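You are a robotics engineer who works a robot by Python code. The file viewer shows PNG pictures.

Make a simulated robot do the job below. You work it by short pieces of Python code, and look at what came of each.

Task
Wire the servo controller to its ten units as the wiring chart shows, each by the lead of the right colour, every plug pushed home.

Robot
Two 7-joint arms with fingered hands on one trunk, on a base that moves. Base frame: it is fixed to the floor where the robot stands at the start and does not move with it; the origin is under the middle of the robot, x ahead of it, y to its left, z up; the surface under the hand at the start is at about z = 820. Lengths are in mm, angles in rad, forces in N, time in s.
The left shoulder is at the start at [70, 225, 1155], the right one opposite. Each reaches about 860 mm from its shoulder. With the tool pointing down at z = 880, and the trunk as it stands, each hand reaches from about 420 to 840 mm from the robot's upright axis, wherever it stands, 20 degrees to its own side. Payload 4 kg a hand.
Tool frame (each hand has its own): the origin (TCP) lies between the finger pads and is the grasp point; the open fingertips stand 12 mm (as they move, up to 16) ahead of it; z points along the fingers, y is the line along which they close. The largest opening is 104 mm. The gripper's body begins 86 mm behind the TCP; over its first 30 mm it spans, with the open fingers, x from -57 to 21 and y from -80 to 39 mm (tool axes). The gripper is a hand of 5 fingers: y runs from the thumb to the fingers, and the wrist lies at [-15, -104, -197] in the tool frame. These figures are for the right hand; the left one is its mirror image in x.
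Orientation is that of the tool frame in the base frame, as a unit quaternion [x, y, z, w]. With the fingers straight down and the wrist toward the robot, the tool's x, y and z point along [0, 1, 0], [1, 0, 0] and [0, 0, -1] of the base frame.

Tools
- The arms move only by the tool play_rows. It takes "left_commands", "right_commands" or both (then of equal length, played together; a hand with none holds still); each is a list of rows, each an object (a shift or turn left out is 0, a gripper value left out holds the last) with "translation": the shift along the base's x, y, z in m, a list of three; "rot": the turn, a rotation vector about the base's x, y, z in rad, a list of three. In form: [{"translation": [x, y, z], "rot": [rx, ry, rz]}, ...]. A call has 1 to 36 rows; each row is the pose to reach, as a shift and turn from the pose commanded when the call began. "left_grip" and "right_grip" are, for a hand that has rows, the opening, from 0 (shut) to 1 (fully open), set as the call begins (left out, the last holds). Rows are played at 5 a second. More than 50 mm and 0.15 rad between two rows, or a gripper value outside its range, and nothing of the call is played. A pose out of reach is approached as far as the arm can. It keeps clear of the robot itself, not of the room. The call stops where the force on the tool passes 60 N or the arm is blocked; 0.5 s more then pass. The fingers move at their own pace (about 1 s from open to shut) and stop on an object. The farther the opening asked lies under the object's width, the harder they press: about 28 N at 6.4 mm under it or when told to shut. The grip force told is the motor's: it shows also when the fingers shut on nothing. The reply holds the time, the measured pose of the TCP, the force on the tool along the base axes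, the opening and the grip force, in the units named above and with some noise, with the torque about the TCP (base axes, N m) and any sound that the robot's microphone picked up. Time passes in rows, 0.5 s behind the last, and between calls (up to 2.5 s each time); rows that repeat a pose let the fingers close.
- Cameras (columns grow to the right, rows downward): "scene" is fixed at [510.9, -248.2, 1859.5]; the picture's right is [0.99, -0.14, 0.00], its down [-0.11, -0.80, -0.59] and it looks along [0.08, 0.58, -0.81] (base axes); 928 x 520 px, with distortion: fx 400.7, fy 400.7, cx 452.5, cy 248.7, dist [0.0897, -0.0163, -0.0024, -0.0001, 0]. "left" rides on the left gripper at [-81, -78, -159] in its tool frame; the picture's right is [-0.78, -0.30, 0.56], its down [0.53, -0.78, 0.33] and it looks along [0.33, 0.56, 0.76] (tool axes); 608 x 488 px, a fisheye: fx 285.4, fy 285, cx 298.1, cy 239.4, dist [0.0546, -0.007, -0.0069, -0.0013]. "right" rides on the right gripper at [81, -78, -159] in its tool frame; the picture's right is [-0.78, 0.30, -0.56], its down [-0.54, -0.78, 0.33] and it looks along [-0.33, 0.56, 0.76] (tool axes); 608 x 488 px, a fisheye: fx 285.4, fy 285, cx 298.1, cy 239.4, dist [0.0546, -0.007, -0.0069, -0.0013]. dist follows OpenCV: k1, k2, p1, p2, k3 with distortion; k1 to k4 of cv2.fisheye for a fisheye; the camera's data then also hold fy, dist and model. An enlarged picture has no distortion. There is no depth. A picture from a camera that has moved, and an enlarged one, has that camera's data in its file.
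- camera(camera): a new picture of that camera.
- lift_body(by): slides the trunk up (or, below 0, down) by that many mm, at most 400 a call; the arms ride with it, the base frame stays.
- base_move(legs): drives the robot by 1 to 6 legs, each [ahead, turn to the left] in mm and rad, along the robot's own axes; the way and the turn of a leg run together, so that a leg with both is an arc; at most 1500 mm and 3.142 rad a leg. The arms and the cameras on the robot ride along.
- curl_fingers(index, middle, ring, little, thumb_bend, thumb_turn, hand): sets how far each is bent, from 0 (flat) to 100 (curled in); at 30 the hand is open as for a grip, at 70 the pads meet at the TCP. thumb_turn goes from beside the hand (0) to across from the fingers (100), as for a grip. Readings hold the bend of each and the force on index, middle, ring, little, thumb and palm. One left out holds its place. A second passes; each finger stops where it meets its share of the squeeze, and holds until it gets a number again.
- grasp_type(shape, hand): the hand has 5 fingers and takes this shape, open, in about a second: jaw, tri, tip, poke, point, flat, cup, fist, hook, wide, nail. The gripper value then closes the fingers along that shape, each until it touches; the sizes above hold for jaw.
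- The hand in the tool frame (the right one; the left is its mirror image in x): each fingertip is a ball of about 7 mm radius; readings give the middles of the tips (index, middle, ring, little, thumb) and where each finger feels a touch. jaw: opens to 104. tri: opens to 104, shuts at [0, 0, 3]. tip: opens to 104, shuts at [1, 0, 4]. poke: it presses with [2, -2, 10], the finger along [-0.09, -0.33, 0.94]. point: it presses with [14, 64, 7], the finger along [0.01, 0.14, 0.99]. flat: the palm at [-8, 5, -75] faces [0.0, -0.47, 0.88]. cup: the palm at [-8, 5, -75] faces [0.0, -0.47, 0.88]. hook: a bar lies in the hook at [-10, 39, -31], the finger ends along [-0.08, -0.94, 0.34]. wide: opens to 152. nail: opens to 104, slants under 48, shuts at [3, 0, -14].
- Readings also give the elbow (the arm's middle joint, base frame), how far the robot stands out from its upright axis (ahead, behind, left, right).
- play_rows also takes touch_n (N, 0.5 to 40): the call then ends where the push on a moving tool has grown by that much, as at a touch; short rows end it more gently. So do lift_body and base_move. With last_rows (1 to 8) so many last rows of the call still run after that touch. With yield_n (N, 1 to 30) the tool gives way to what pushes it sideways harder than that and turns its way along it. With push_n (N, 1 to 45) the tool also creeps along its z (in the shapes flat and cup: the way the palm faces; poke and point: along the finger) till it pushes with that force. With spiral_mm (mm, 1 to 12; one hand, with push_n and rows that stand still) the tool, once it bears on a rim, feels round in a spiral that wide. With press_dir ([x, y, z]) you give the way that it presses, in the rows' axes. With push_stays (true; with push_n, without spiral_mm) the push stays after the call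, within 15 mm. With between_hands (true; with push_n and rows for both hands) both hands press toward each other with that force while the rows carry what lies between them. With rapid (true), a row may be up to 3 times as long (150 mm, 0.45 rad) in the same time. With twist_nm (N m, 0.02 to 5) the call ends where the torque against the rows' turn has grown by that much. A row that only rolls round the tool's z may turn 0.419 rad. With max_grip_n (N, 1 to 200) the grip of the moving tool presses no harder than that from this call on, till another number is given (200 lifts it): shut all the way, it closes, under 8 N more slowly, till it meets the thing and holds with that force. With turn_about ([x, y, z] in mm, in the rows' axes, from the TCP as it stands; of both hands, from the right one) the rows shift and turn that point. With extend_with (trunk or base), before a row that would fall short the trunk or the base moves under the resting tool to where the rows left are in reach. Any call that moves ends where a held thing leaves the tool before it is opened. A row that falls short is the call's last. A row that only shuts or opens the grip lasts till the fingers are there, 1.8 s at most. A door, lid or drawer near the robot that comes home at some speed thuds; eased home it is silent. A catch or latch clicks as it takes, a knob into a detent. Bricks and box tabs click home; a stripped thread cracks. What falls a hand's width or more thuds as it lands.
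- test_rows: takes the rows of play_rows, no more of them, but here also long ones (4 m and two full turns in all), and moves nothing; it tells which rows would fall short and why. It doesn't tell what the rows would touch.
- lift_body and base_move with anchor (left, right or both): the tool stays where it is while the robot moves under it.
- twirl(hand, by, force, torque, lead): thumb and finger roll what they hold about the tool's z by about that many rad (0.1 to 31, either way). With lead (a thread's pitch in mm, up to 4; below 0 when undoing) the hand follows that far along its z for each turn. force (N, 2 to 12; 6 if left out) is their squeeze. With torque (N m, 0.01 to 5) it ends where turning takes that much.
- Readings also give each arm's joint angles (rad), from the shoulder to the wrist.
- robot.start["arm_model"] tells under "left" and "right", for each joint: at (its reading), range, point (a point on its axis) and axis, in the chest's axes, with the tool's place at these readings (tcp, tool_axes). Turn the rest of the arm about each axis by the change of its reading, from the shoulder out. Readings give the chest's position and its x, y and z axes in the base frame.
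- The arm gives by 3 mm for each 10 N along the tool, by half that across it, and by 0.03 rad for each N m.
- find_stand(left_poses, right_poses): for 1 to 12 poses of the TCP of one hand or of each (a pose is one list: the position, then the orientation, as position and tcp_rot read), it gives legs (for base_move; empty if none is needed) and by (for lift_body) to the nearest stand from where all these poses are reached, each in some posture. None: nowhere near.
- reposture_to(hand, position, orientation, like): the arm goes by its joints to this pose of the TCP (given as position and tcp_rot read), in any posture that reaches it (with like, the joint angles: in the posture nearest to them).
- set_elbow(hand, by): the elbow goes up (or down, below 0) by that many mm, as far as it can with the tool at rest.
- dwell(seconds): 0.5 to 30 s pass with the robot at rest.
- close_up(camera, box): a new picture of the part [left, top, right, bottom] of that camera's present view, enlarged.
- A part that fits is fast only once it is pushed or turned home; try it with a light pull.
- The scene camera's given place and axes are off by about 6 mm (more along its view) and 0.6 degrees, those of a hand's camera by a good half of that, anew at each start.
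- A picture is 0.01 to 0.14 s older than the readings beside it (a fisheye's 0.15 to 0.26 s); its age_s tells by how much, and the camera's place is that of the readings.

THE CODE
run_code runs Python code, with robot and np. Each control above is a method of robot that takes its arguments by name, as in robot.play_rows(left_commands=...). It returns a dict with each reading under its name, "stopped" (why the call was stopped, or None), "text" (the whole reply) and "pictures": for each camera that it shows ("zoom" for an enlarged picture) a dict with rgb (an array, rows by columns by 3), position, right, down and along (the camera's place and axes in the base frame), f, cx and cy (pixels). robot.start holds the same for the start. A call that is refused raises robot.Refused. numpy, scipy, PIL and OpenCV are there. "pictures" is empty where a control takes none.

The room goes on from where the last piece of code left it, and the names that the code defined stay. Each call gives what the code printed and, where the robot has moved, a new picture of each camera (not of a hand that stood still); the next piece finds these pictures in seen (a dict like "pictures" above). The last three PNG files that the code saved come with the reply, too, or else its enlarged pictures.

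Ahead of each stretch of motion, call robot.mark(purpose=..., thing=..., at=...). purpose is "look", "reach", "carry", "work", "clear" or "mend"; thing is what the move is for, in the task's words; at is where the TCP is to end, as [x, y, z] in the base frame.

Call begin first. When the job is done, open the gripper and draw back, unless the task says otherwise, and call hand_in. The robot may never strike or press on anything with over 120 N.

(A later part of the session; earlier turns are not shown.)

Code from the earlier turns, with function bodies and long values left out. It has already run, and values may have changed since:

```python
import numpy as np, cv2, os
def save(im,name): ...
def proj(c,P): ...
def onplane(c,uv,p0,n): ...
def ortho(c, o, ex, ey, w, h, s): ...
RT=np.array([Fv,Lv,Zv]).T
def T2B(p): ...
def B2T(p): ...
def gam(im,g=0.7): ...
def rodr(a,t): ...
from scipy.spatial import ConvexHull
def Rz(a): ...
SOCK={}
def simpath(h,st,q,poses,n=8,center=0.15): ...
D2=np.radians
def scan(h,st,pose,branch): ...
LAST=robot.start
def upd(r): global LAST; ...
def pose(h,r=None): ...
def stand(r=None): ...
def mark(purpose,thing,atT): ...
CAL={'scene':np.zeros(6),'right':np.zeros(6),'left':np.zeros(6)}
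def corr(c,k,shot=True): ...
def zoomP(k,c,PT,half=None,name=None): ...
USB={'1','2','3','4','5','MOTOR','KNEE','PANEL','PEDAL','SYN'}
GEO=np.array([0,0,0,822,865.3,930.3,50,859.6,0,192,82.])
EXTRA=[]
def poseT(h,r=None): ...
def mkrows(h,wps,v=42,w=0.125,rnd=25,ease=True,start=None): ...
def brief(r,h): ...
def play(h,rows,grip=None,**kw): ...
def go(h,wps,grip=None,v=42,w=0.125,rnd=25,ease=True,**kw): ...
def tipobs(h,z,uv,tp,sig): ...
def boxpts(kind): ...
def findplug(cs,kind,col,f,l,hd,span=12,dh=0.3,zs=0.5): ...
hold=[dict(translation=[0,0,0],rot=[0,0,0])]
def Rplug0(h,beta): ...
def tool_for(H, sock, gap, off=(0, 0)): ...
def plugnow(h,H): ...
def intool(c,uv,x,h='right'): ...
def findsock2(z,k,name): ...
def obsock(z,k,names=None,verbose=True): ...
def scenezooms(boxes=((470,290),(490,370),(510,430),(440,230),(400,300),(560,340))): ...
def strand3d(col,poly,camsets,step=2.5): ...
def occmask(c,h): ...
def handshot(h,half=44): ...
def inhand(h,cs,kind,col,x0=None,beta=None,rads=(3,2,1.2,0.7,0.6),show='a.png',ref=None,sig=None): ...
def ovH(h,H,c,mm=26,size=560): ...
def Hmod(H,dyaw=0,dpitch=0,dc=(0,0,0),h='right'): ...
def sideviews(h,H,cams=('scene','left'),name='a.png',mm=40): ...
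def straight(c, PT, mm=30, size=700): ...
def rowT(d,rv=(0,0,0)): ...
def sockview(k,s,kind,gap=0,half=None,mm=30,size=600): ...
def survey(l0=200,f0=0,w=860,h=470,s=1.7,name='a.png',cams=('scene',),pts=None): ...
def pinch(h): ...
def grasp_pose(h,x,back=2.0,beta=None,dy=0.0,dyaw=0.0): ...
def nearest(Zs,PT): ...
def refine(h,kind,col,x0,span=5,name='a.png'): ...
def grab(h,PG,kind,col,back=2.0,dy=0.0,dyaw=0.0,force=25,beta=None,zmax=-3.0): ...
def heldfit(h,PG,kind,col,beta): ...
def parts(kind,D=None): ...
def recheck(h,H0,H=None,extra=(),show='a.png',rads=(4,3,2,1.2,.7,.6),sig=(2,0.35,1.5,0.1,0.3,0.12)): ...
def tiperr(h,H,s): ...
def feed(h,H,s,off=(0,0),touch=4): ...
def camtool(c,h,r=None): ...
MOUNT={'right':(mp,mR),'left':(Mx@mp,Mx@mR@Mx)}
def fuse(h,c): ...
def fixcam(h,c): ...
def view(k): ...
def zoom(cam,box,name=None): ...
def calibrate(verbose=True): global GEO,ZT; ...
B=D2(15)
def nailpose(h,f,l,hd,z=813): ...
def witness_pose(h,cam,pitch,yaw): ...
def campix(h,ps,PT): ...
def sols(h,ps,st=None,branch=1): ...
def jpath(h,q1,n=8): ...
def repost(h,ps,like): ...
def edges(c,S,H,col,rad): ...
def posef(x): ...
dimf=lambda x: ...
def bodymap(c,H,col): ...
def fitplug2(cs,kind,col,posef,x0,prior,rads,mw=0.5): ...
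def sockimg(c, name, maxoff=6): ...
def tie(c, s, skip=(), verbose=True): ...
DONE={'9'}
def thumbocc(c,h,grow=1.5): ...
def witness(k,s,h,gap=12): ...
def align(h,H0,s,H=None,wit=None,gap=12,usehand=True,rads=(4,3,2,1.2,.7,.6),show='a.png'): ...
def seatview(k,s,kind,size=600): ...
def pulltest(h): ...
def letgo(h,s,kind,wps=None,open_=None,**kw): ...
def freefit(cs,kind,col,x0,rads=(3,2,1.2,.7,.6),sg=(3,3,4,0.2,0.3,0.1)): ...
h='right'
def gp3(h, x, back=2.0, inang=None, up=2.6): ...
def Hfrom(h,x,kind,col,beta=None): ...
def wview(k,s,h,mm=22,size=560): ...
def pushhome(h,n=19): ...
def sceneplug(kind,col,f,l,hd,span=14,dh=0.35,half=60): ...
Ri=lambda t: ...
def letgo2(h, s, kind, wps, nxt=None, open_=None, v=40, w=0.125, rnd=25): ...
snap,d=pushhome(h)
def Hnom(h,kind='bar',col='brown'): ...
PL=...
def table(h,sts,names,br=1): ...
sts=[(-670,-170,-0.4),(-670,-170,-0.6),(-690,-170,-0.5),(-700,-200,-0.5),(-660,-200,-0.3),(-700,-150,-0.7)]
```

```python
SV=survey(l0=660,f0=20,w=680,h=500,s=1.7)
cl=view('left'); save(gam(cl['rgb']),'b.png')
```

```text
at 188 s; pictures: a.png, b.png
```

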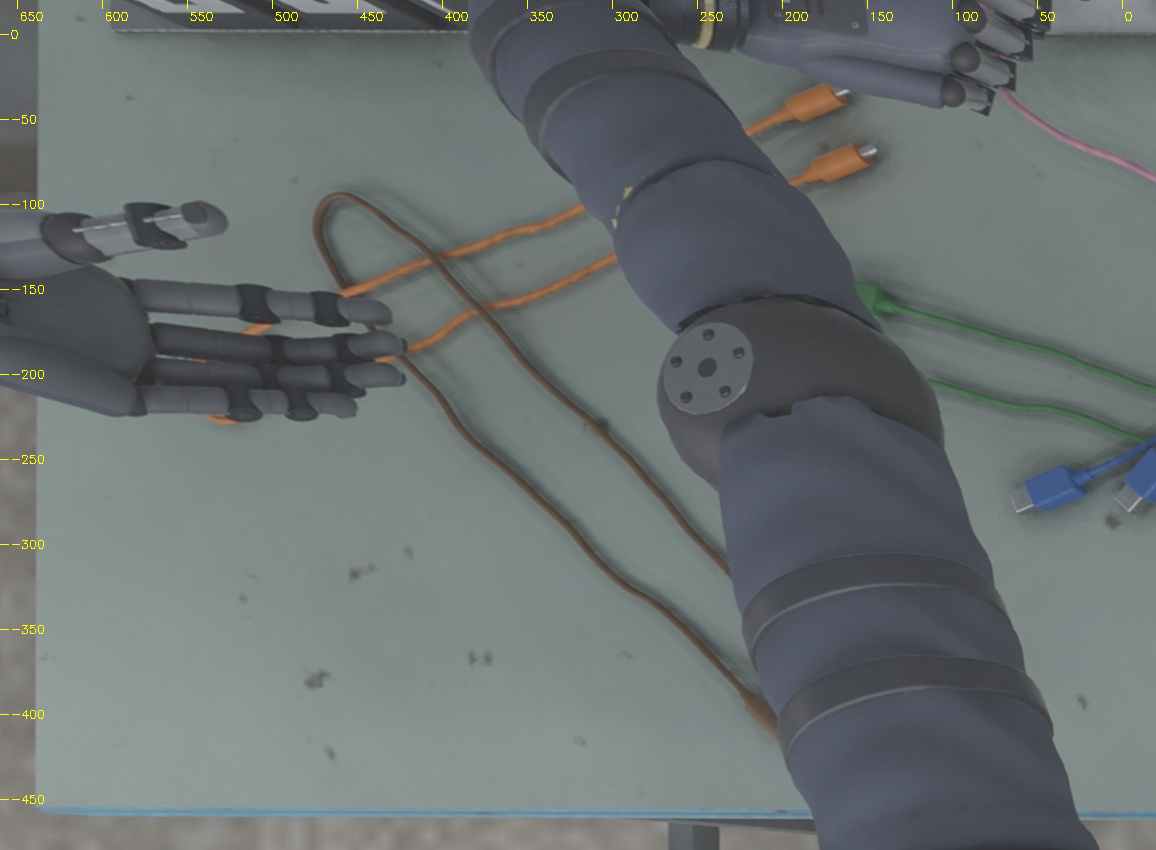

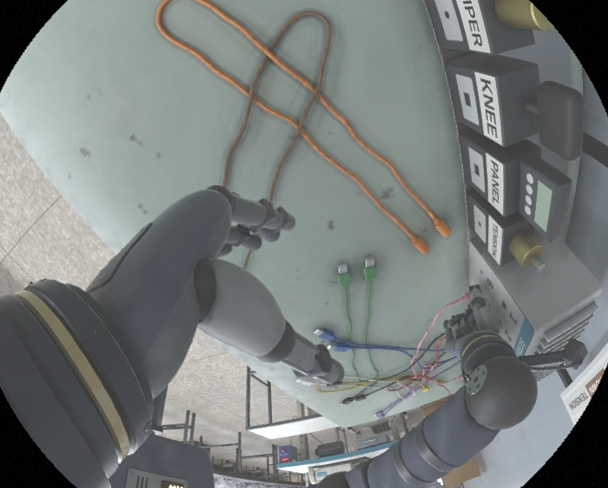

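```python
SL=np.array([-670,-170,-0.4])
def via(st_new,ps,st_old=None):
    # the pose now that becomes ps once the base stands at st_new
    so=stand() if st_old is None else st_old; Q=Rz(so[2]-st_new[2]); return np.r_[so[:2],0]+Q@(np.array(ps[0],float)-np.r_[st_new[:2],0]),Q@ps[1]
def rows2(W,v=42,w=0.125,rnd=30,pre={}):
    R_={h:mkrows(h,W[h],v,w,rnd) for h in W}; n=max(len(R_[h])+len(pre.get(h,[])) for h in W)
    for h in W:
        k=1.0; m=n-len(pre.get(h,[]))
        while len(mkrows(h,W[h],v*k*0.96,w*k*0.96,rnd))<=m and k>0.3: k*=0.96
        rr=pre.get(h,[])+mkrows(h,W[h],v*k,w*k,rnd); R_[h]=rr+[rr[-1]]*(n-len(rr))
    return R_
def play2(R_,grips={},**kw):
    r=upd(robot.play_rows(**{h+'_commands':R_[h] for h in R_},**{h+'_grip':float(g) for h,g in grips.items()},**kw))
    for h in R_: brief(r,h)
    return r
WR=witness_pose('right',(-160,-840,1100),20,12)
print(scan('right',np.r_[SL,1156],WR,1))
WRpre=via(SL,(WR[0]+[-120,110,0],WR[1])); Lpre=via(SL,nailpose('left',-230,165,-70,950)); print(WRpre[0],Lpre[0])
p,R=poseT('right')
W={'right':[(p+[-3,0,24],R),(p+[-70,-10,70],R),WRpre],'left':[Lpre]}
R_=rows2(W,pre={'right':[rowT([0.5,0,0])]*2}); print(len(R_['left']))
print(robot.test_rows(left_commands=R_['left'],right_commands=R_['right'])['text'])
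for h_,ps in (('right',[W['right'][1],WRpre]),('left',[Lpre])):
    for q,e,el in simpath(h_,stand(),np.array(LAST[h_+'_joint angles']),ps): print(h_,q.round(2),round(e,2),el.round())
```

```text
-50.. 40 m0.41
[-207.186  -93.705  972.539] [-615.441  553.357  950.   ]
18
every row is in reach
left fingertips at the last pose, as now bent (base frame): [[-14.0, 925.0, 949.0], [-30.0, 928.0, 943.0], [-47.0, 932.0, 943.0], [-67.0, 931.0, 957.0], [-36.0, 810.0, 948.0]]
right fingertips at the last pose, as now bent (base frame): [[607.0, 419.0, 970.0], [630.0, 384.0, 996.0], [624.0, 367.0, 999.0], [619.0, 355.0, 1002.0], [603.0, 422.0, 989.0]]
right [ 1.75  0.17 -2.05  1.11 -1.62  1.8  -0.29] 0.06 [-282. -123. 1202.]
right [ 1.5   1.22 -1.52  1.68 -1.04  1.41 -1.35] 0.03 [-389. -432. 1144.]
left [ 1.37  2.38 -1.57  2.48 -2.04  0.81 -1.98] 0.11 [-1018.   416.  1198.]
at 188 s; pictures: scene
```

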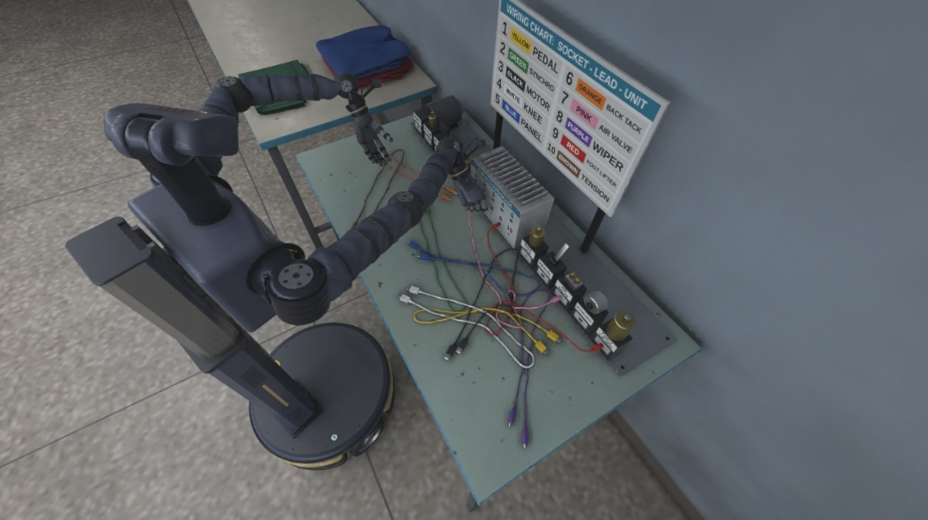

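```python
Lpre=via(SL,nailpose('left',-165,150,-70,990))
W['left']=[Lpre]; R_=rows2(W,pre={'right':[rowT([0.5,0,0])]*2})
print(simpath('left',stand(),np.array(LAST['left_joint angles']),[Lpre])[0])
# first the slow rise off the plug, with the left camera still watching
r=letgo2('right','7','bar',None)
im=seatview('left','7','bar',560)
save(np.hstack([im,seatview('left','9','bar',560)]),'a.png')
```

```text
(array([ 1.484,  2.13 , -1.431,  2.341, -1.942,  1.047, -1.97 ]), np.float64(0.0517142970945023), array([-972.183,  480.128, 1170.121]))
t191.9 right at [-45.   43.5 899.8] F(tab) [-0.8 -0.1 -0.6] open 20.8 grip 0.0 q [ 1.46  0.1  -1.58  0.8  -2.15  1.93 -0.52] | stopped: None | right joints allow a turn about the tool's z of: [0.349, -2.618]
at 192 s; pictures: scene, right, a.png
```

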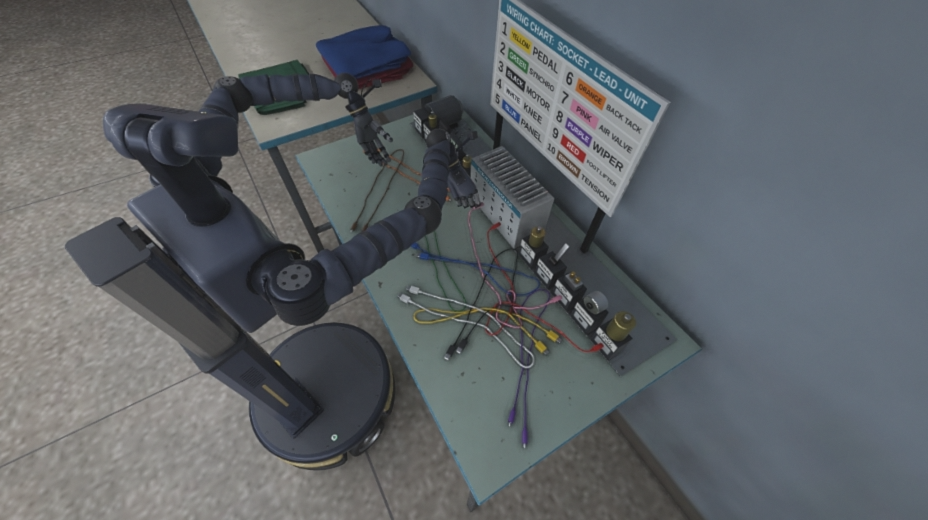

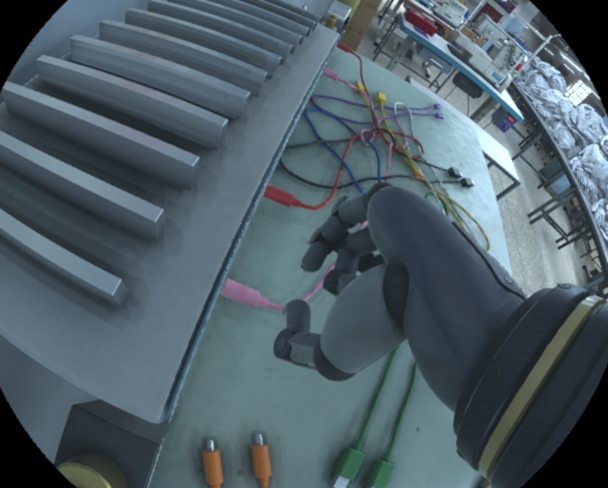

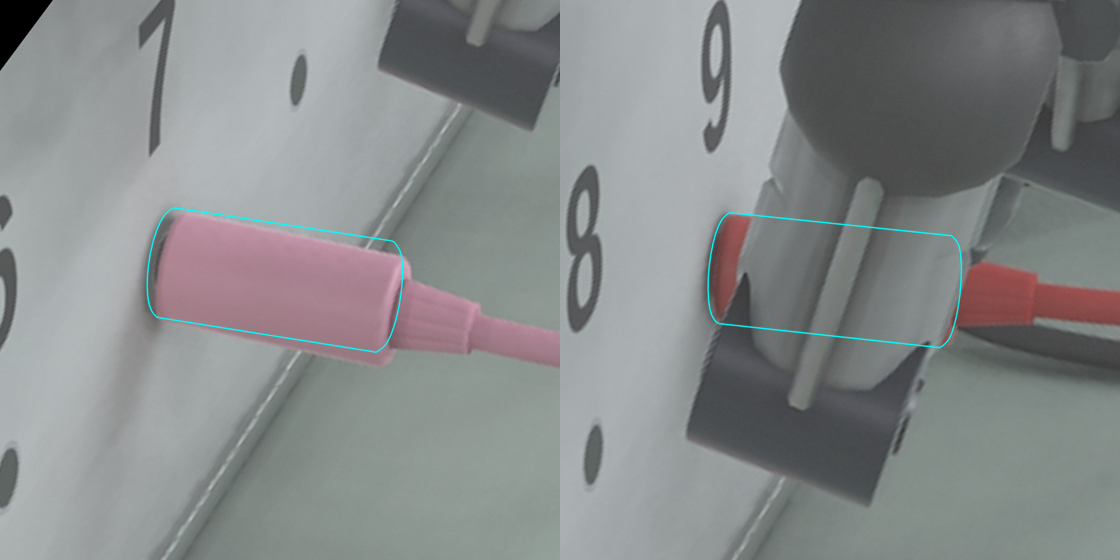

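```python
COL={'1':'yellow','PEDAL':'yellow','2':'green','SYN':'green','3':'black','MOTOR':'black','4':'white','KNEE':'white','5':'blue','PANEL':'blue','6':'orange','BACK':'orange','7':'pink','AIR':'pink','8':'purple','WIPER':'purple','9':'red','FOOT':'red','10':'brown','TENS':'brown'}
def seatfit(k,s,size=520,mm=22,occ=None):
    kind='usb' if s in USB else 'bar'
    z=zoomP(k,view(k),SOCK[s]+[-15,0,0],20 if k!='scene' else 45); c,ok=tie(corr(z,k,False),s,skip=(s,),verbose=False)
    dist=np.linalg.norm(T2B(SOCK[s])-c['position']); sc=min(8,max(4,2400/dist)); cS=straight(c,SOCK[s]+[-14,0,0],40,int(80*sc)); cS['sig']=0.25
    if occ: cS['occ']=thumbocc(cS,occ)
    def posef(x,i=0): return T2B(SOCK[s]+[x[0],x[1],x[2]]),RT@Rz(GEO[2]+x[3])@rodr([0,1,0],x[4])
    x,sd=fitplug2([cS],kind,COL[s],posef,np.zeros(5),lambda x:x/np.array([2,0.3,0.6,0.04,0.06]),(2,1.2,.7,.6))
    print(s,'tied',ok,'gap %.2f dz %.2f yaw %.1f droop %.1f'%(-x[0],x[2],np.degrees(x[3]),-np.degrees(x[4])),sd[:3].round(2))
    cB=straight(c,SOCK[s]+[-12,0,0],mm,size); im=gam(cB['rgb'],0.65).copy(); uv=proj(cB,T2B(SOCK[s]+parts(kind)[0])); cv2.polylines(im,[(uv[ConvexHull(uv).vertices]*16).round().astype(np.int32)],True,(0,255,255),1,cv2.LINE_AA,4)
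    return im
save(np.hstack([seatfit('left',s) for s in ('7','AIR','FOOT')]),'a.png')
```

```text
7 tied True gap 1.14 dz -0.31 yaw -0.0 droop 3.2 [0.2  0.29 0.19]
tie: no socket seen
AIR tied False gap -0.01 dz -0.04 yaw -0.1 droop 0.3 [1.92 0.3  0.48]
tie: no socket seen
FOOT tied False gap -0.04 dz -0.02 yaw -0.0 droop -0.0 [1.89 0.3  0.54]
at 192 s; pictures: a.png
```

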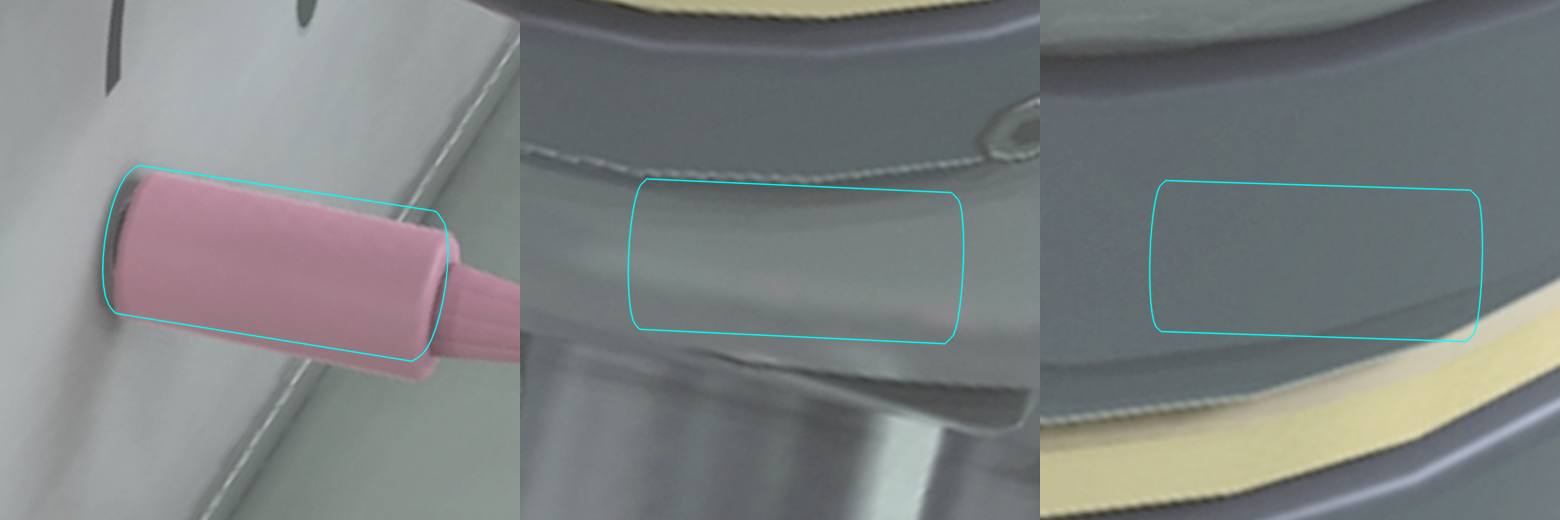

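```python
p,R=poseT('right')
W={'right':[(p+[-45,-10,25],R),WRpre],'left':[Lpre]}
R_=rows2(W); print(len(R_['left']))
t=robot.test_rows(left_commands=R_['left'],right_commands=R_['right'])['text']; print(t[:100])
if 'every row is in reach' in t:
    mark('clear','hands in, for the drive to the orange lead',WRpre[0])
    r=play2(R_)
    r=upd(robot.grasp_type(shape='nail',hand='left')); brief(r,'left')
    print(r['stands out'],r['left_elbow'] if 'left_elbow' in r else [k for k in r if 'elbow' in k])
```

```text
14
every row is in reach
left fingertips at the last pose, as now bent (base frame): [[29.0, 976.0, 989
t195.2 right at [-209.7  -96.1  972.1] F(tab) [0.8 0.3 0.4] open 20.8 grip 0.1 q [ 1.43  1.23 -1.44  1.69 -1.06  1.42 -1.35] | stopped: None | left joints allow a turn about the tool's z of: [0.524, -1.222] ; right joints allow a turn about the tool's z of: [1.222, -1.222]
t195.2 left at [-559.5  582.8  990.8] F(tab) [-0.5  0.1  0.5] open 103.5 grip 0.1 q [ 2.    2.14 -1.72  2.35 -2.    1.31 -2.09] | stopped: None | left joints allow a turn about the tool's z of: [0.524, -1.222] ; right joints allow a turn about the tool's z of: [1.222, -1.222]
t196.1 left at [-559.4  582.7  990.7] F(tab) [-0.6 -0.3  0.1] open 101.4 grip 0.0 q [ 2.    2.14 -1.73  2.35 -2.    1.32 -2.09] | stopped: None | 
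[538.0, 270.0, 578.0, 595.0] [-319.0, 675.4, 1084.0]
at 196 s; pictures: scene, right, left
```

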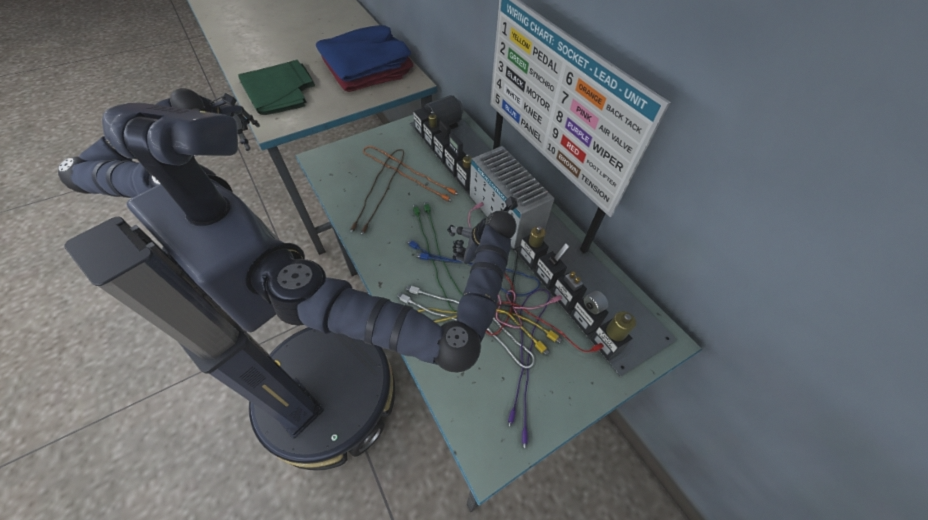

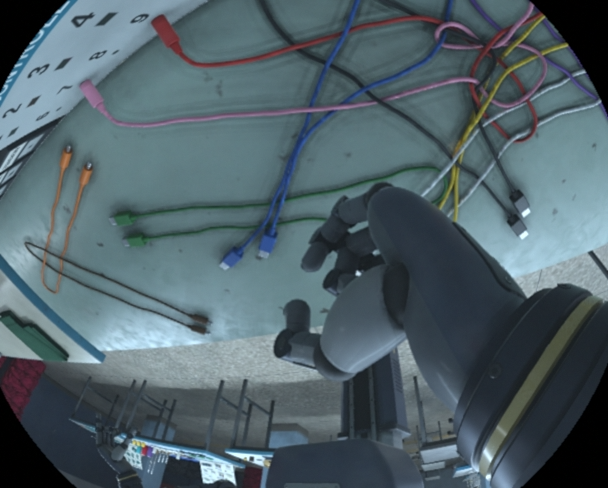

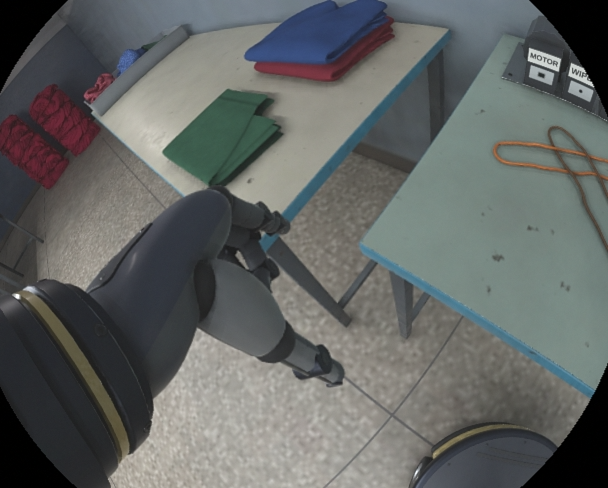

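```python
PP={}
ims=[]
for n,col in (('O1','orange'),('O2','orange'),('B1','brown'),('B2','brown')):
    PP[n],im=sceneplug('bar',col,PL[n][0],PL[n][1],D2(PL[n][2]),span=8); ims.append(cv2.resize(im,(400,400)))
save(np.hstack(ims),'a.png')
SL=np.array([-688,-172,-0.45]); st=stand()
p,R=poseT('left'); rad=max(np.linalg.norm((p+R@np.array(t))[:2]-st[:2]) for t in LAST['left_fingertips'])+8; print('finger radius',rad,'nearest f',SL[0]+rad)
d=SL[:2]-st[:2]; a=np.arctan2(d[1],d[0]); legs=[[0,float(a-st[2])],[float(np.linalg.norm(d)),0],[0,float(SL[2]-a)]]; print(legs)
if SL[0]+rad<-20:
    mark('reach','orange lead, first plug',grasp_pose('left',PP['O2'])[0])
    r=upd(robot.base_move(legs=legs)); brief(r,'left'); print(stand())
```

```text
orange score 0.94 [-39.9 178.9 825.5] hd -68.0 pitch -0.5 roll 0.0
orange score 0.95 [-75.7 163.9 825.5] hd -68.3 pitch -0.6 roll 0.0
brown score 0.91 [-403.6  204.2  825.5] hd -133.9 pitch -0.5 roll 0.0
brown score 0.89 [-376.   178.3  825.5] hd -135.5 pitch -0.5 roll 0.0
finger radius 658.7456342255103 nearest f -29.254365774489656
[[0, -1.6110585062296316], [192.3694761689009, 0], [0, 0.8622675386191139]]
t204.0 left at [-164.7  112.1  990.1] F(tab) [-0.5  0.6  0.3] open 101.4 grip 0.0 q [ 2.02  2.14 -1.74  2.35 -2.    1.33 -2.1 ] | stopped: None | 
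[-689.255 -172.278   -0.468 1155.6  ]
at 204 s; pictures: scene, right, left, a.png
```

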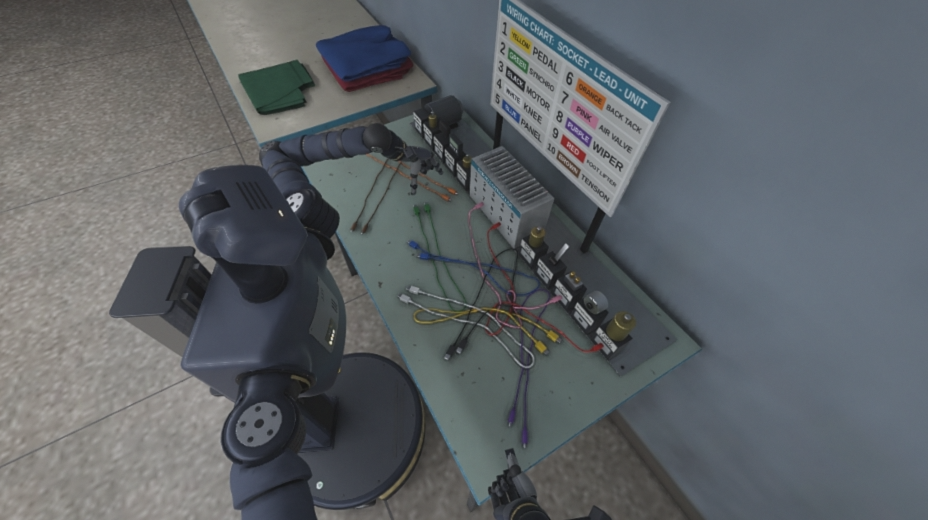

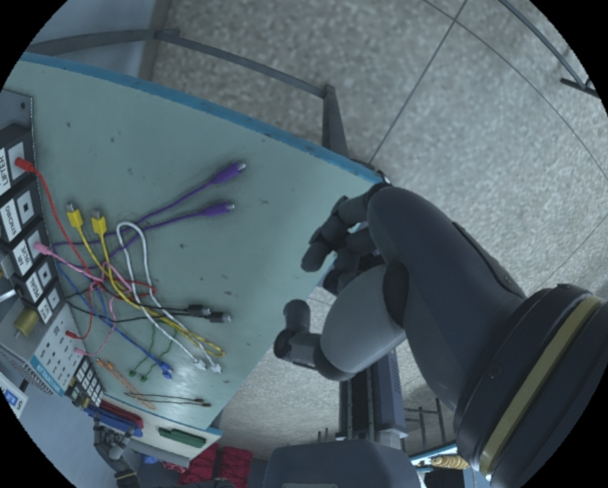

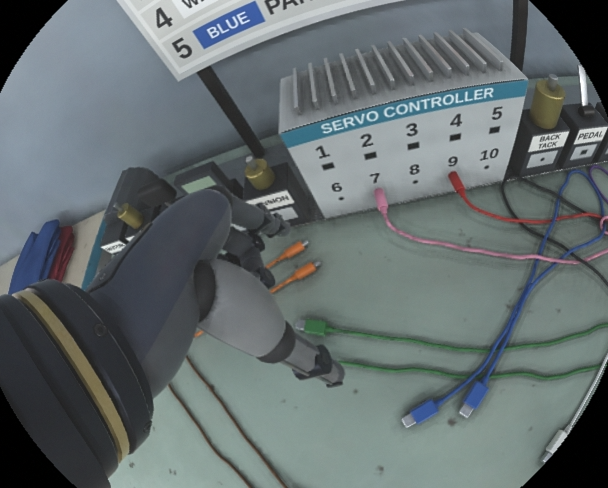

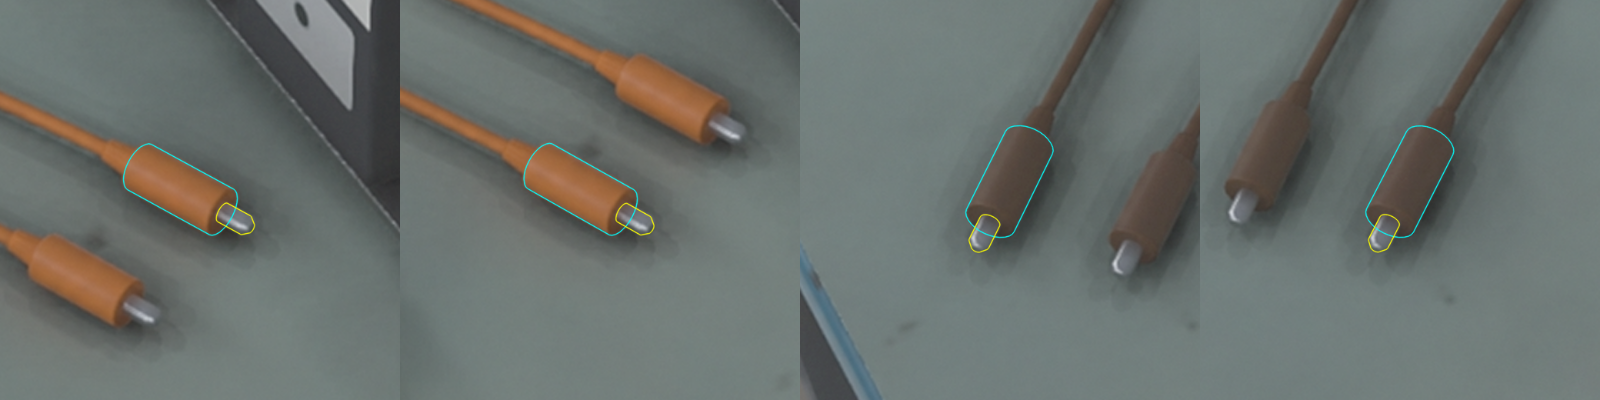

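```python
print(CAL, len(EXTRA))
cl=view('left'); Zl=[]
for PT,half in (([0,70,895],55),([0,-55,895],48),([0,-235,857],40)):
    z=zoomP('left',cl,PT,half); zc=corr(z,'left',False); Zl.append(z)
    for n in SOCK:
        if n in DONE: continue
        f=sockimg(zc,n)
        if f is not None:
            P=B2T(onplane(zc,f[0],T2B(SOCK[n]),RT@[1,0,0])); print(n,(P-SOCK[n]).round(1),round(f[1],2))
```

```text
{'scene': array([-4.374,  1.007, -3.99 , -0.003, -0.001,  0.004]), 'right': array([-3.181,  0.665,  5.687, -0.002,  0.003,  0.012]), 'left': array([ 3.568,  1.772, -0.777,  0.002, -0.012,  0.003])} 1
1 [ 0.  -1.5  0.3] 1.01
6 [-0.  -1.5  0.4] 0.92
2 [-0.  -1.4  0.2] 0.99
3 [-0.  -1.1  0.2] 1.0
8 [-0.  -1.   0.3] 0.91
4 [-0.  -0.9  0.1] 1.12
5 [ 0.  -0.7 -0. ] 1.08
10 [ 0.  -0.8  0.1] 1.06
BACK [ 0.  -0.4  0. ] 0.96
PEDAL [-0.  -0.1 -0.1] 0.92
at 204 s; pictures: 454_zoom.png, 455_zoom.png, 456_zoom.png
```

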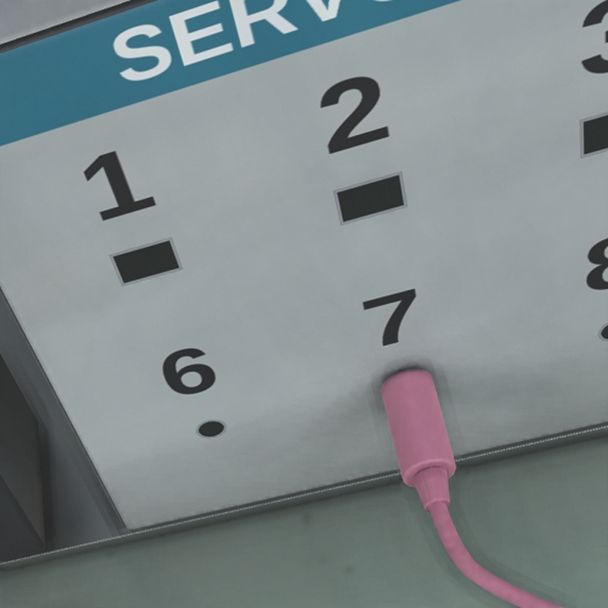

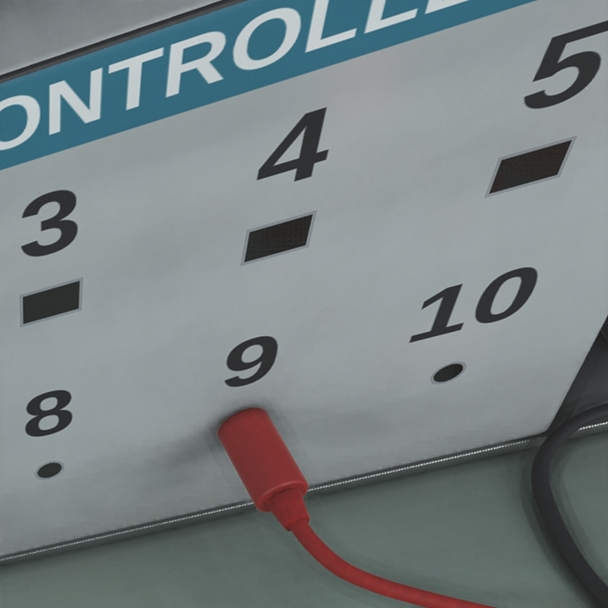

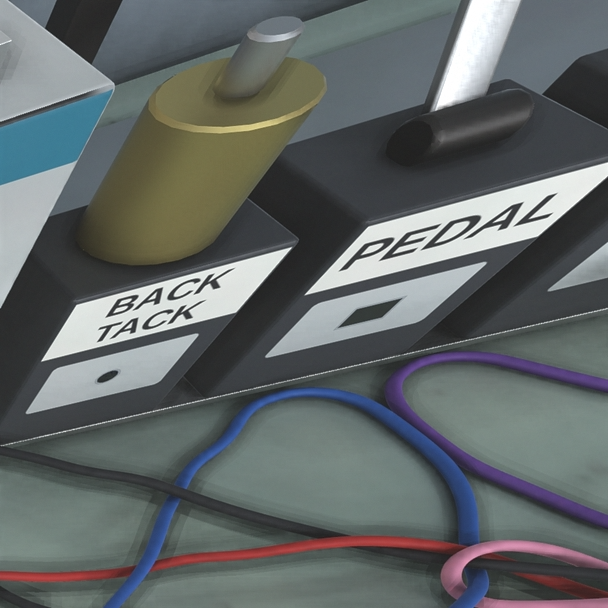

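```python
for z in Zl: obsock(z,'left',[n for n in SOCK if n not in DONE])
h='left'; PG=PP['O2']
tgt,Rg=grasp_pose(h,PG,back=1.5,dy=6.0); print(tgt, (Rg.T@(PG[:3]-tgt)).round(1))
WR=witness_pose('right',(-160,-820,1100),20,12)
W={'right':[WR],'left':[(tgt+[-20,-4,75],Rg),(tgt+[0,0,16],Rg)]}
R_=rows2(W,v=30); print(len(R_['left']))
t=robot.test_rows(left_commands=R_['left'],right_commands=R_['right'])['text']; print(t[:100])
if 'every row is in reach' in t:
    mark('reach','orange lead, first plug',tgt)
    r=play2(R_,grips={'left':21/104})
    cL=handshot('left',52); cR=handshot('right',52)
    x2=refine(h,'bar','orange',PG,name='a.png')
    def toolview(h,c,mm=30,size=600):
        # the fingers as seen from the camera, on the tool plane z=-14, x mirrored for the left hand
        p,R=pose(h); sx=1 if h=='right' else -1; s=size/(2*mm); ex=-R[:,0]*sx; ey=-R[:,1]
        return ortho(c,p+R@[3*sx,0,-14]-ex*mm-ey*mm,ex,ey,size,size,s)
    tL,tR=toolview('left',cL),toolview('right',cR); print(LAST['left_fingertips'],LAST['right_fingertips'])
    save(np.hstack([gam(tL),gam(tR)]),'b.png')
```

```text
left 1(1.6,-0.3) 6(1.5,-0.3) 2(1.4,-0.2)
left 3(1.0,-0.2) 8(1.0,-0.3) 4(0.9,-0.1) 5(0.6,-0.0) 10(0.8,-0.1)
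left BACK(0.3,-0.1) PEDAL(0.1,0.1)
[-81.924 163.294 813.572] [ -4.8   6.  -11.1]
9
every row is in reach
left fingertips at the last pose, as now bent (base frame): [[655.0, 749.0, 82
t206.4 right at [-213.8 -682.9  974.1] F(tab) [-0.7 -0.3 -0.1] open 20.8 grip 0.0 q [ 1.51  0.5  -1.44  0.49 -1.12  1.72 -1.8 ] | stopped: None | left joints allow a turn about the tool's z of: [0.349, -5.585] ; right joints allow a turn about the tool's z of: [0.0, -1.396]
t206.4 left at [-80.9 163.2 829.9] F(tab) [ 0.1 -0.7 -0.2] open 20.0 grip 0.1 q [ 1.98  1.96 -2.28  1.92 -2.35  0.78 -1.88] | stopped: None | left joints allow a turn about the tool's z of: [0.349, -5.585] ; right joints allow a turn about the tool's z of: [0.0, -1.396]
orange score 0.98 [-75.9 162.8 826.5] hd -68.2 pitch -0.8 roll 0.0
in tool [-1.5  4.9  4.2]
[[-3.1, 16.5, -12.5], [9.2, -4.2, -47.0], [25.5, -7.4, -54.3], [36.8, -7.8, -61.4], [-2.3, -18.1, -14.6]] [[3.2, 18.0, -13.8], [-9.2, -4.1, -46.7], [-25.4, -7.0, -56.0], [-36.9, -8.2, -61.9], [3.4, -19.4, -15.2]]
at 206 s; pictures: scene, right, left, a.png, b.png
```

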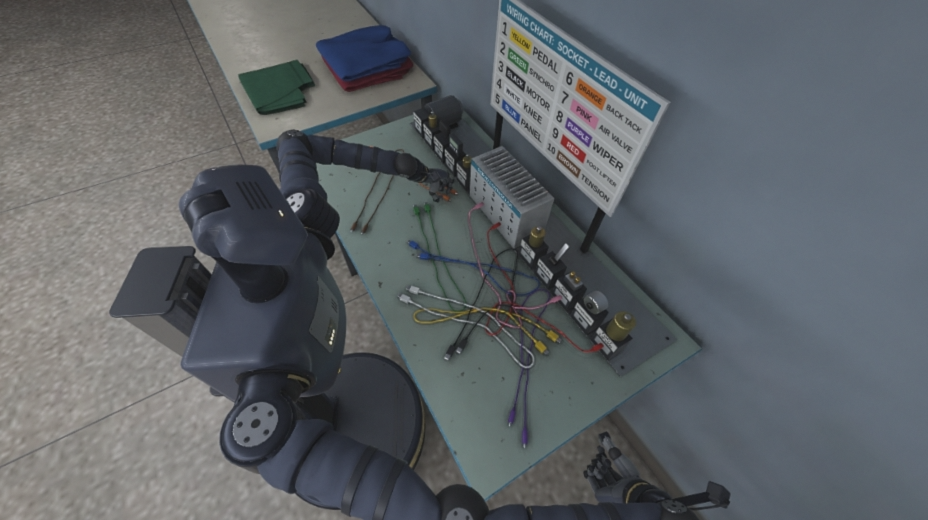

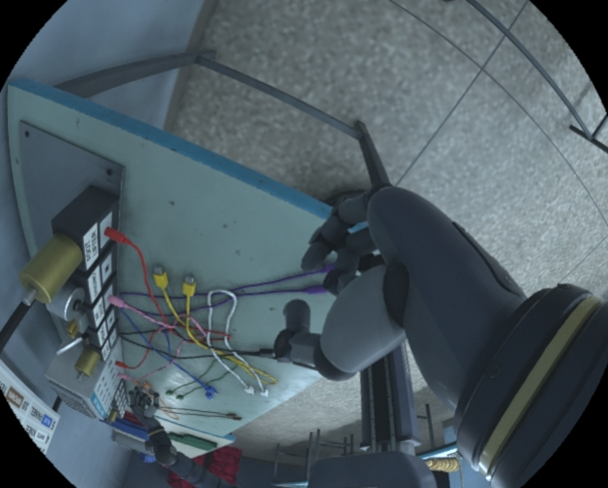

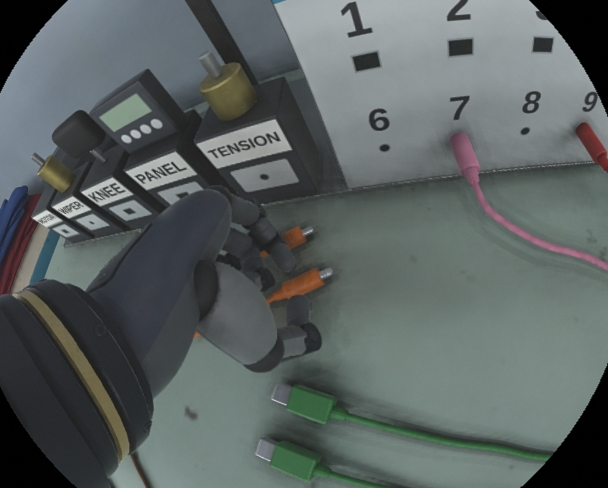

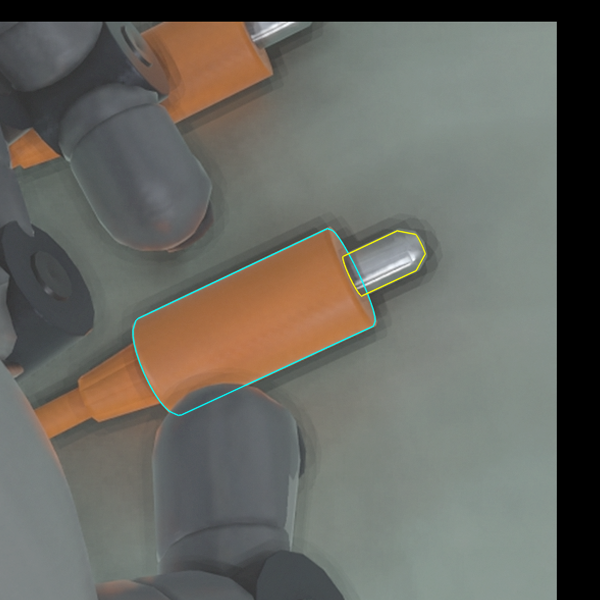

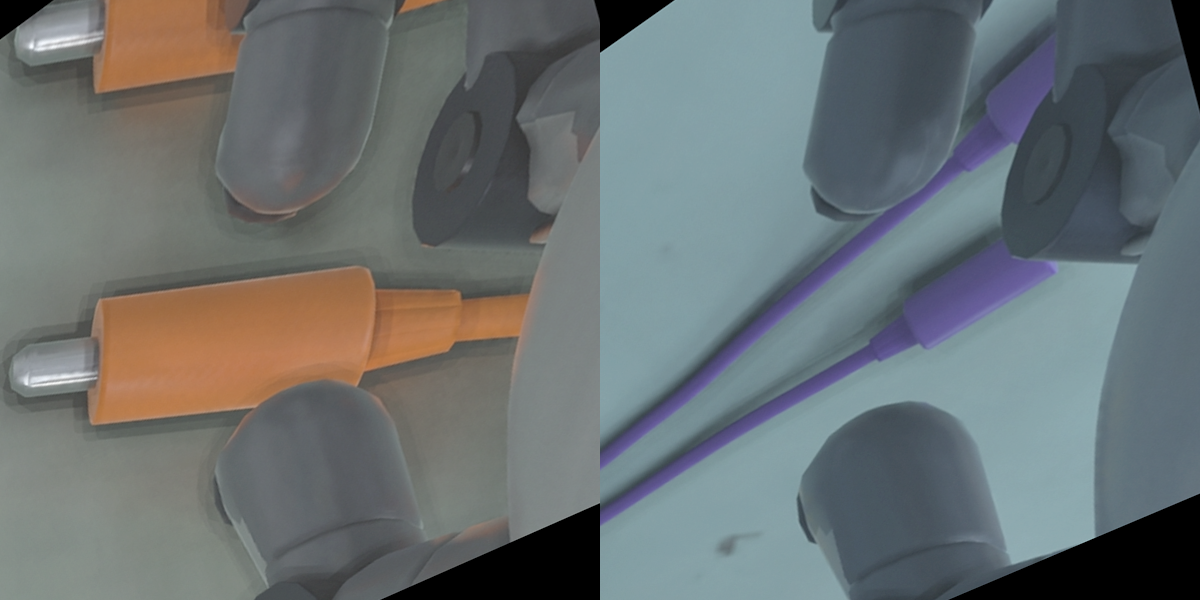

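```python
p,R=pose('left'); Q=np.array([-3,0,-14.]); tipobs('left',cL['raw'],proj(cL,p+R@(Q+[1.2,1.2,0])),Q,0.2)
calibrate()
PG=refine(h,'bar','orange',PG,name='b.png')
def scoop(h,PG,side=1,yb=11.5,push=12,zs=6.5,back=1.5):
    # lower one finger (1 index, -1 thumb) beside the plug and ease the plug away from its neighbour
    tp=np.array(LAST[h+'_fingertips']); yt=tp[0][1] if side>0 else tp[4][1]
    tgt,Rg=grasp_pose(h,PG,back=back,dy=yt-side*yb); y=Rg[:,1]*side
    return go(h,[(tgt+[0,0,zs+5],Rg),(tgt+[0,0,zs],Rg),(tgt+[0,0,zs]-y*push,Rg)],v=3,rnd=1.5,ease=False,touch_n=4),y
r,y=scoop(h,PG)
x0=PG.copy(); x0[:2]-=y[:2]*10
PG=refine(h,'bar','orange',x0,span=7)
```

```text
cost 45.7 n 136
scene [-4.245  1.915 -3.969 -3.283  0.066  4.843] [1.624 1.368 0.904 0.979 1.279 1.061]
right [-2.778  0.414  6.81  -2.834  3.535 12.561] [0.436 0.45  0.592 1.132 0.799 0.939]
left [  4.777   2.65   -0.423   4.121 -13.309   2.339] [0.27  0.307 0.743 0.926 0.896 0.808]
geo [  0.891  -4.454  -0.005 818.604 862.508 927.488  49.977 856.57   -0.089 191.961  81.998]
 sd [0.416 0.406 0.001 0.563 0.58  0.57  0.026 0.576 0.118 0.126 0.055]
shot max [1.383 0.795 0.804 1.351 1.291 1.066]
orange score 0.98 [-76.  162.1 825.7] hd -68.2 pitch -0.8 roll 0.0
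in tool [-2.   4.5  5.1]
t208.4 left at [-93.  157.9 820. ] F(tab) [ 0.1 -0.7 -0.1] open 20.1 grip 0.0 q [ 1.8   1.93 -2.2   1.96 -2.4   0.72 -1.76] | stopped: None | left joints allow a turn about the tool's z of: [0.349, -5.585]
orange score 1.00 [-86.7 158.7 825.5] hd -73.1 pitch 0.1 roll 0.0
in tool [-3.   5.8 -4.3]
at 209 s; pictures: scene, left, b.png, a.png
```

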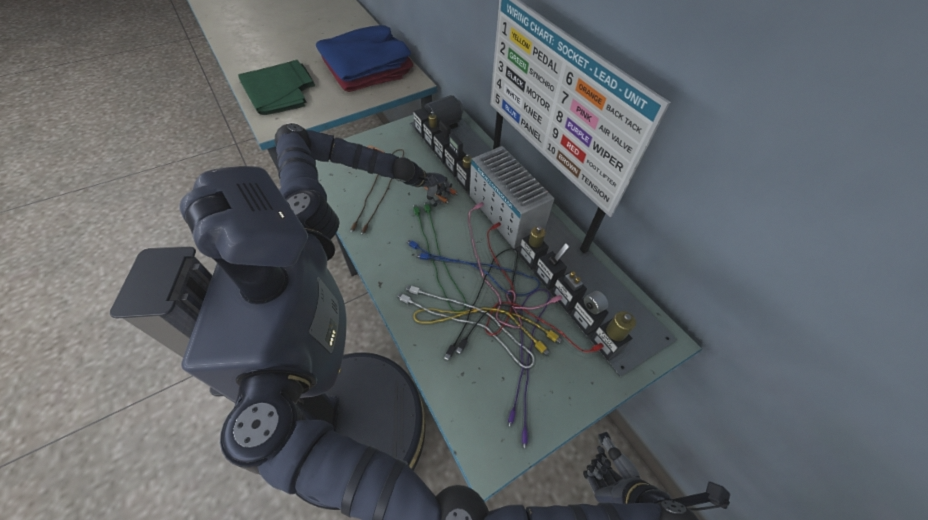

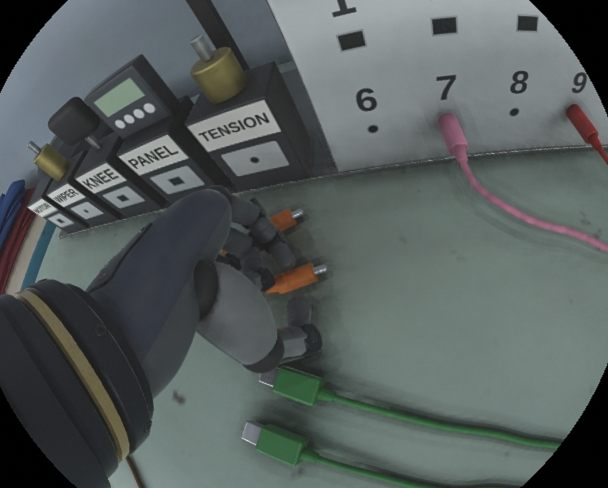

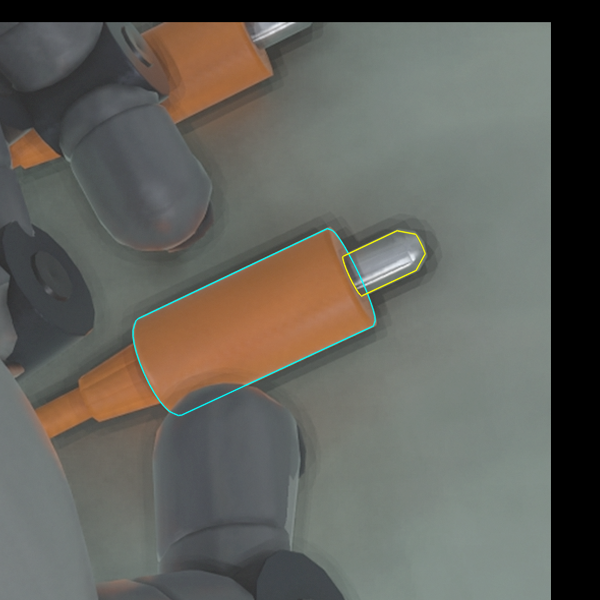

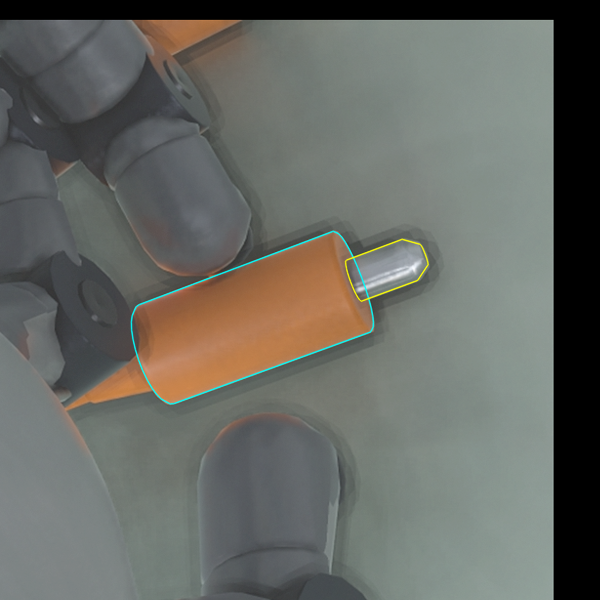

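```python
def grab2(h,PG,kind,col,back=1.5,dy=0.0,dyaw=0.0,force=25,beta=None,zmax=-3.0,z1=6.5):
    beta=B if beta is None else beta
    tp=np.array(LAST[h+'_fingertips']); ym=(tp[0][1]+tp[4][1])/2
    tgt,Rg=grasp_pose(h,PG,back,beta,dy+ym,dyaw); z1=min(z1,poseT(h)[0][2]-tgt[2]-1)
    r=go(h,[(tgt+[0,0,z1],Rg),(tgt+[0,0,-4],Rg)],v=2.5,w=0.04,rnd=2,ease=False,touch_n=3)
    p,R=poseT(h)
    if p[2]>tgt[2]-zmax: print('stopped too high by',p[2]-tgt[2]); c=handshot(h,60); save(c['rgb'],'a.png'); return None
    r=play(h,hold*4,grip=0.0,max_grip_n=force,push_n=2.5); print(r[h+'_fingertips'][0],r[h+'_fingertips'][4],r[h+'_finger forces'])
    return heldfit(h,PG,kind,col,beta)
H0=grab2(h,PG,'bar','orange',dy=2.0)
```

```text
t210.3 left at [-88.3 157.9 814.1] F(tab) [0.4 0.  0.6] open 20.1 grip 0.1 q [ 1.76  1.91 -2.2   1.91 -2.34  0.62 -1.86] | stopped: stopped in row 6 (left hand): the force on the tool changed by as much as was asked; the commanded pose now lies on the row's line, as far along as the tool got | left_touch: [-, -, -, -, [2.0, -21.3, -7.1]] ; left joints allow a turn about the tool's z of: [0.349, -5.76] ; stopped in row 6 (left hand): the force on the tool changed by as much as was asked; the commanded pose now lies on the row's line, as far along as the tool got
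t212.7 left at [-89.1 159.1 811.7] F(tab) [0.1 0.5 2.7] open 6.9 grip 25.3 q [ 1.76  1.91 -2.2   1.91 -2.35  0.62 -1.86] | stopped: None | left_mean force: [0.12, 0.24, 2.86] ; left_touch: [[-2.9, 4.7, -14.7], -, -, -, [-2.6, -6.7, -14.5]] ; right_mean force: [-0.02, 0.02, -0.11] ; left joints allow a turn about the tool's z of: [0.349, -5.76]
[-4.1, 9.7, -14.3] [-3.7, -12.1, -16.5] [22.5, 0.0, 0.0, 0.0, 22.3, 0.1]
orange score 0.92 [-89.7 155.7 825.2] hd -78.3 pitch 0.0 roll 0.0
in hand: centre [ -5.14  -1.11 -11.84] pinch in plug [-2.1 -0.3  3.1] yaw pitch roll [-5.1  0.1 -0.2] sd [0.17 0.18 0.33] [0.5 0.9 0.1]
at 213 s; pictures: scene, left, a.png
```

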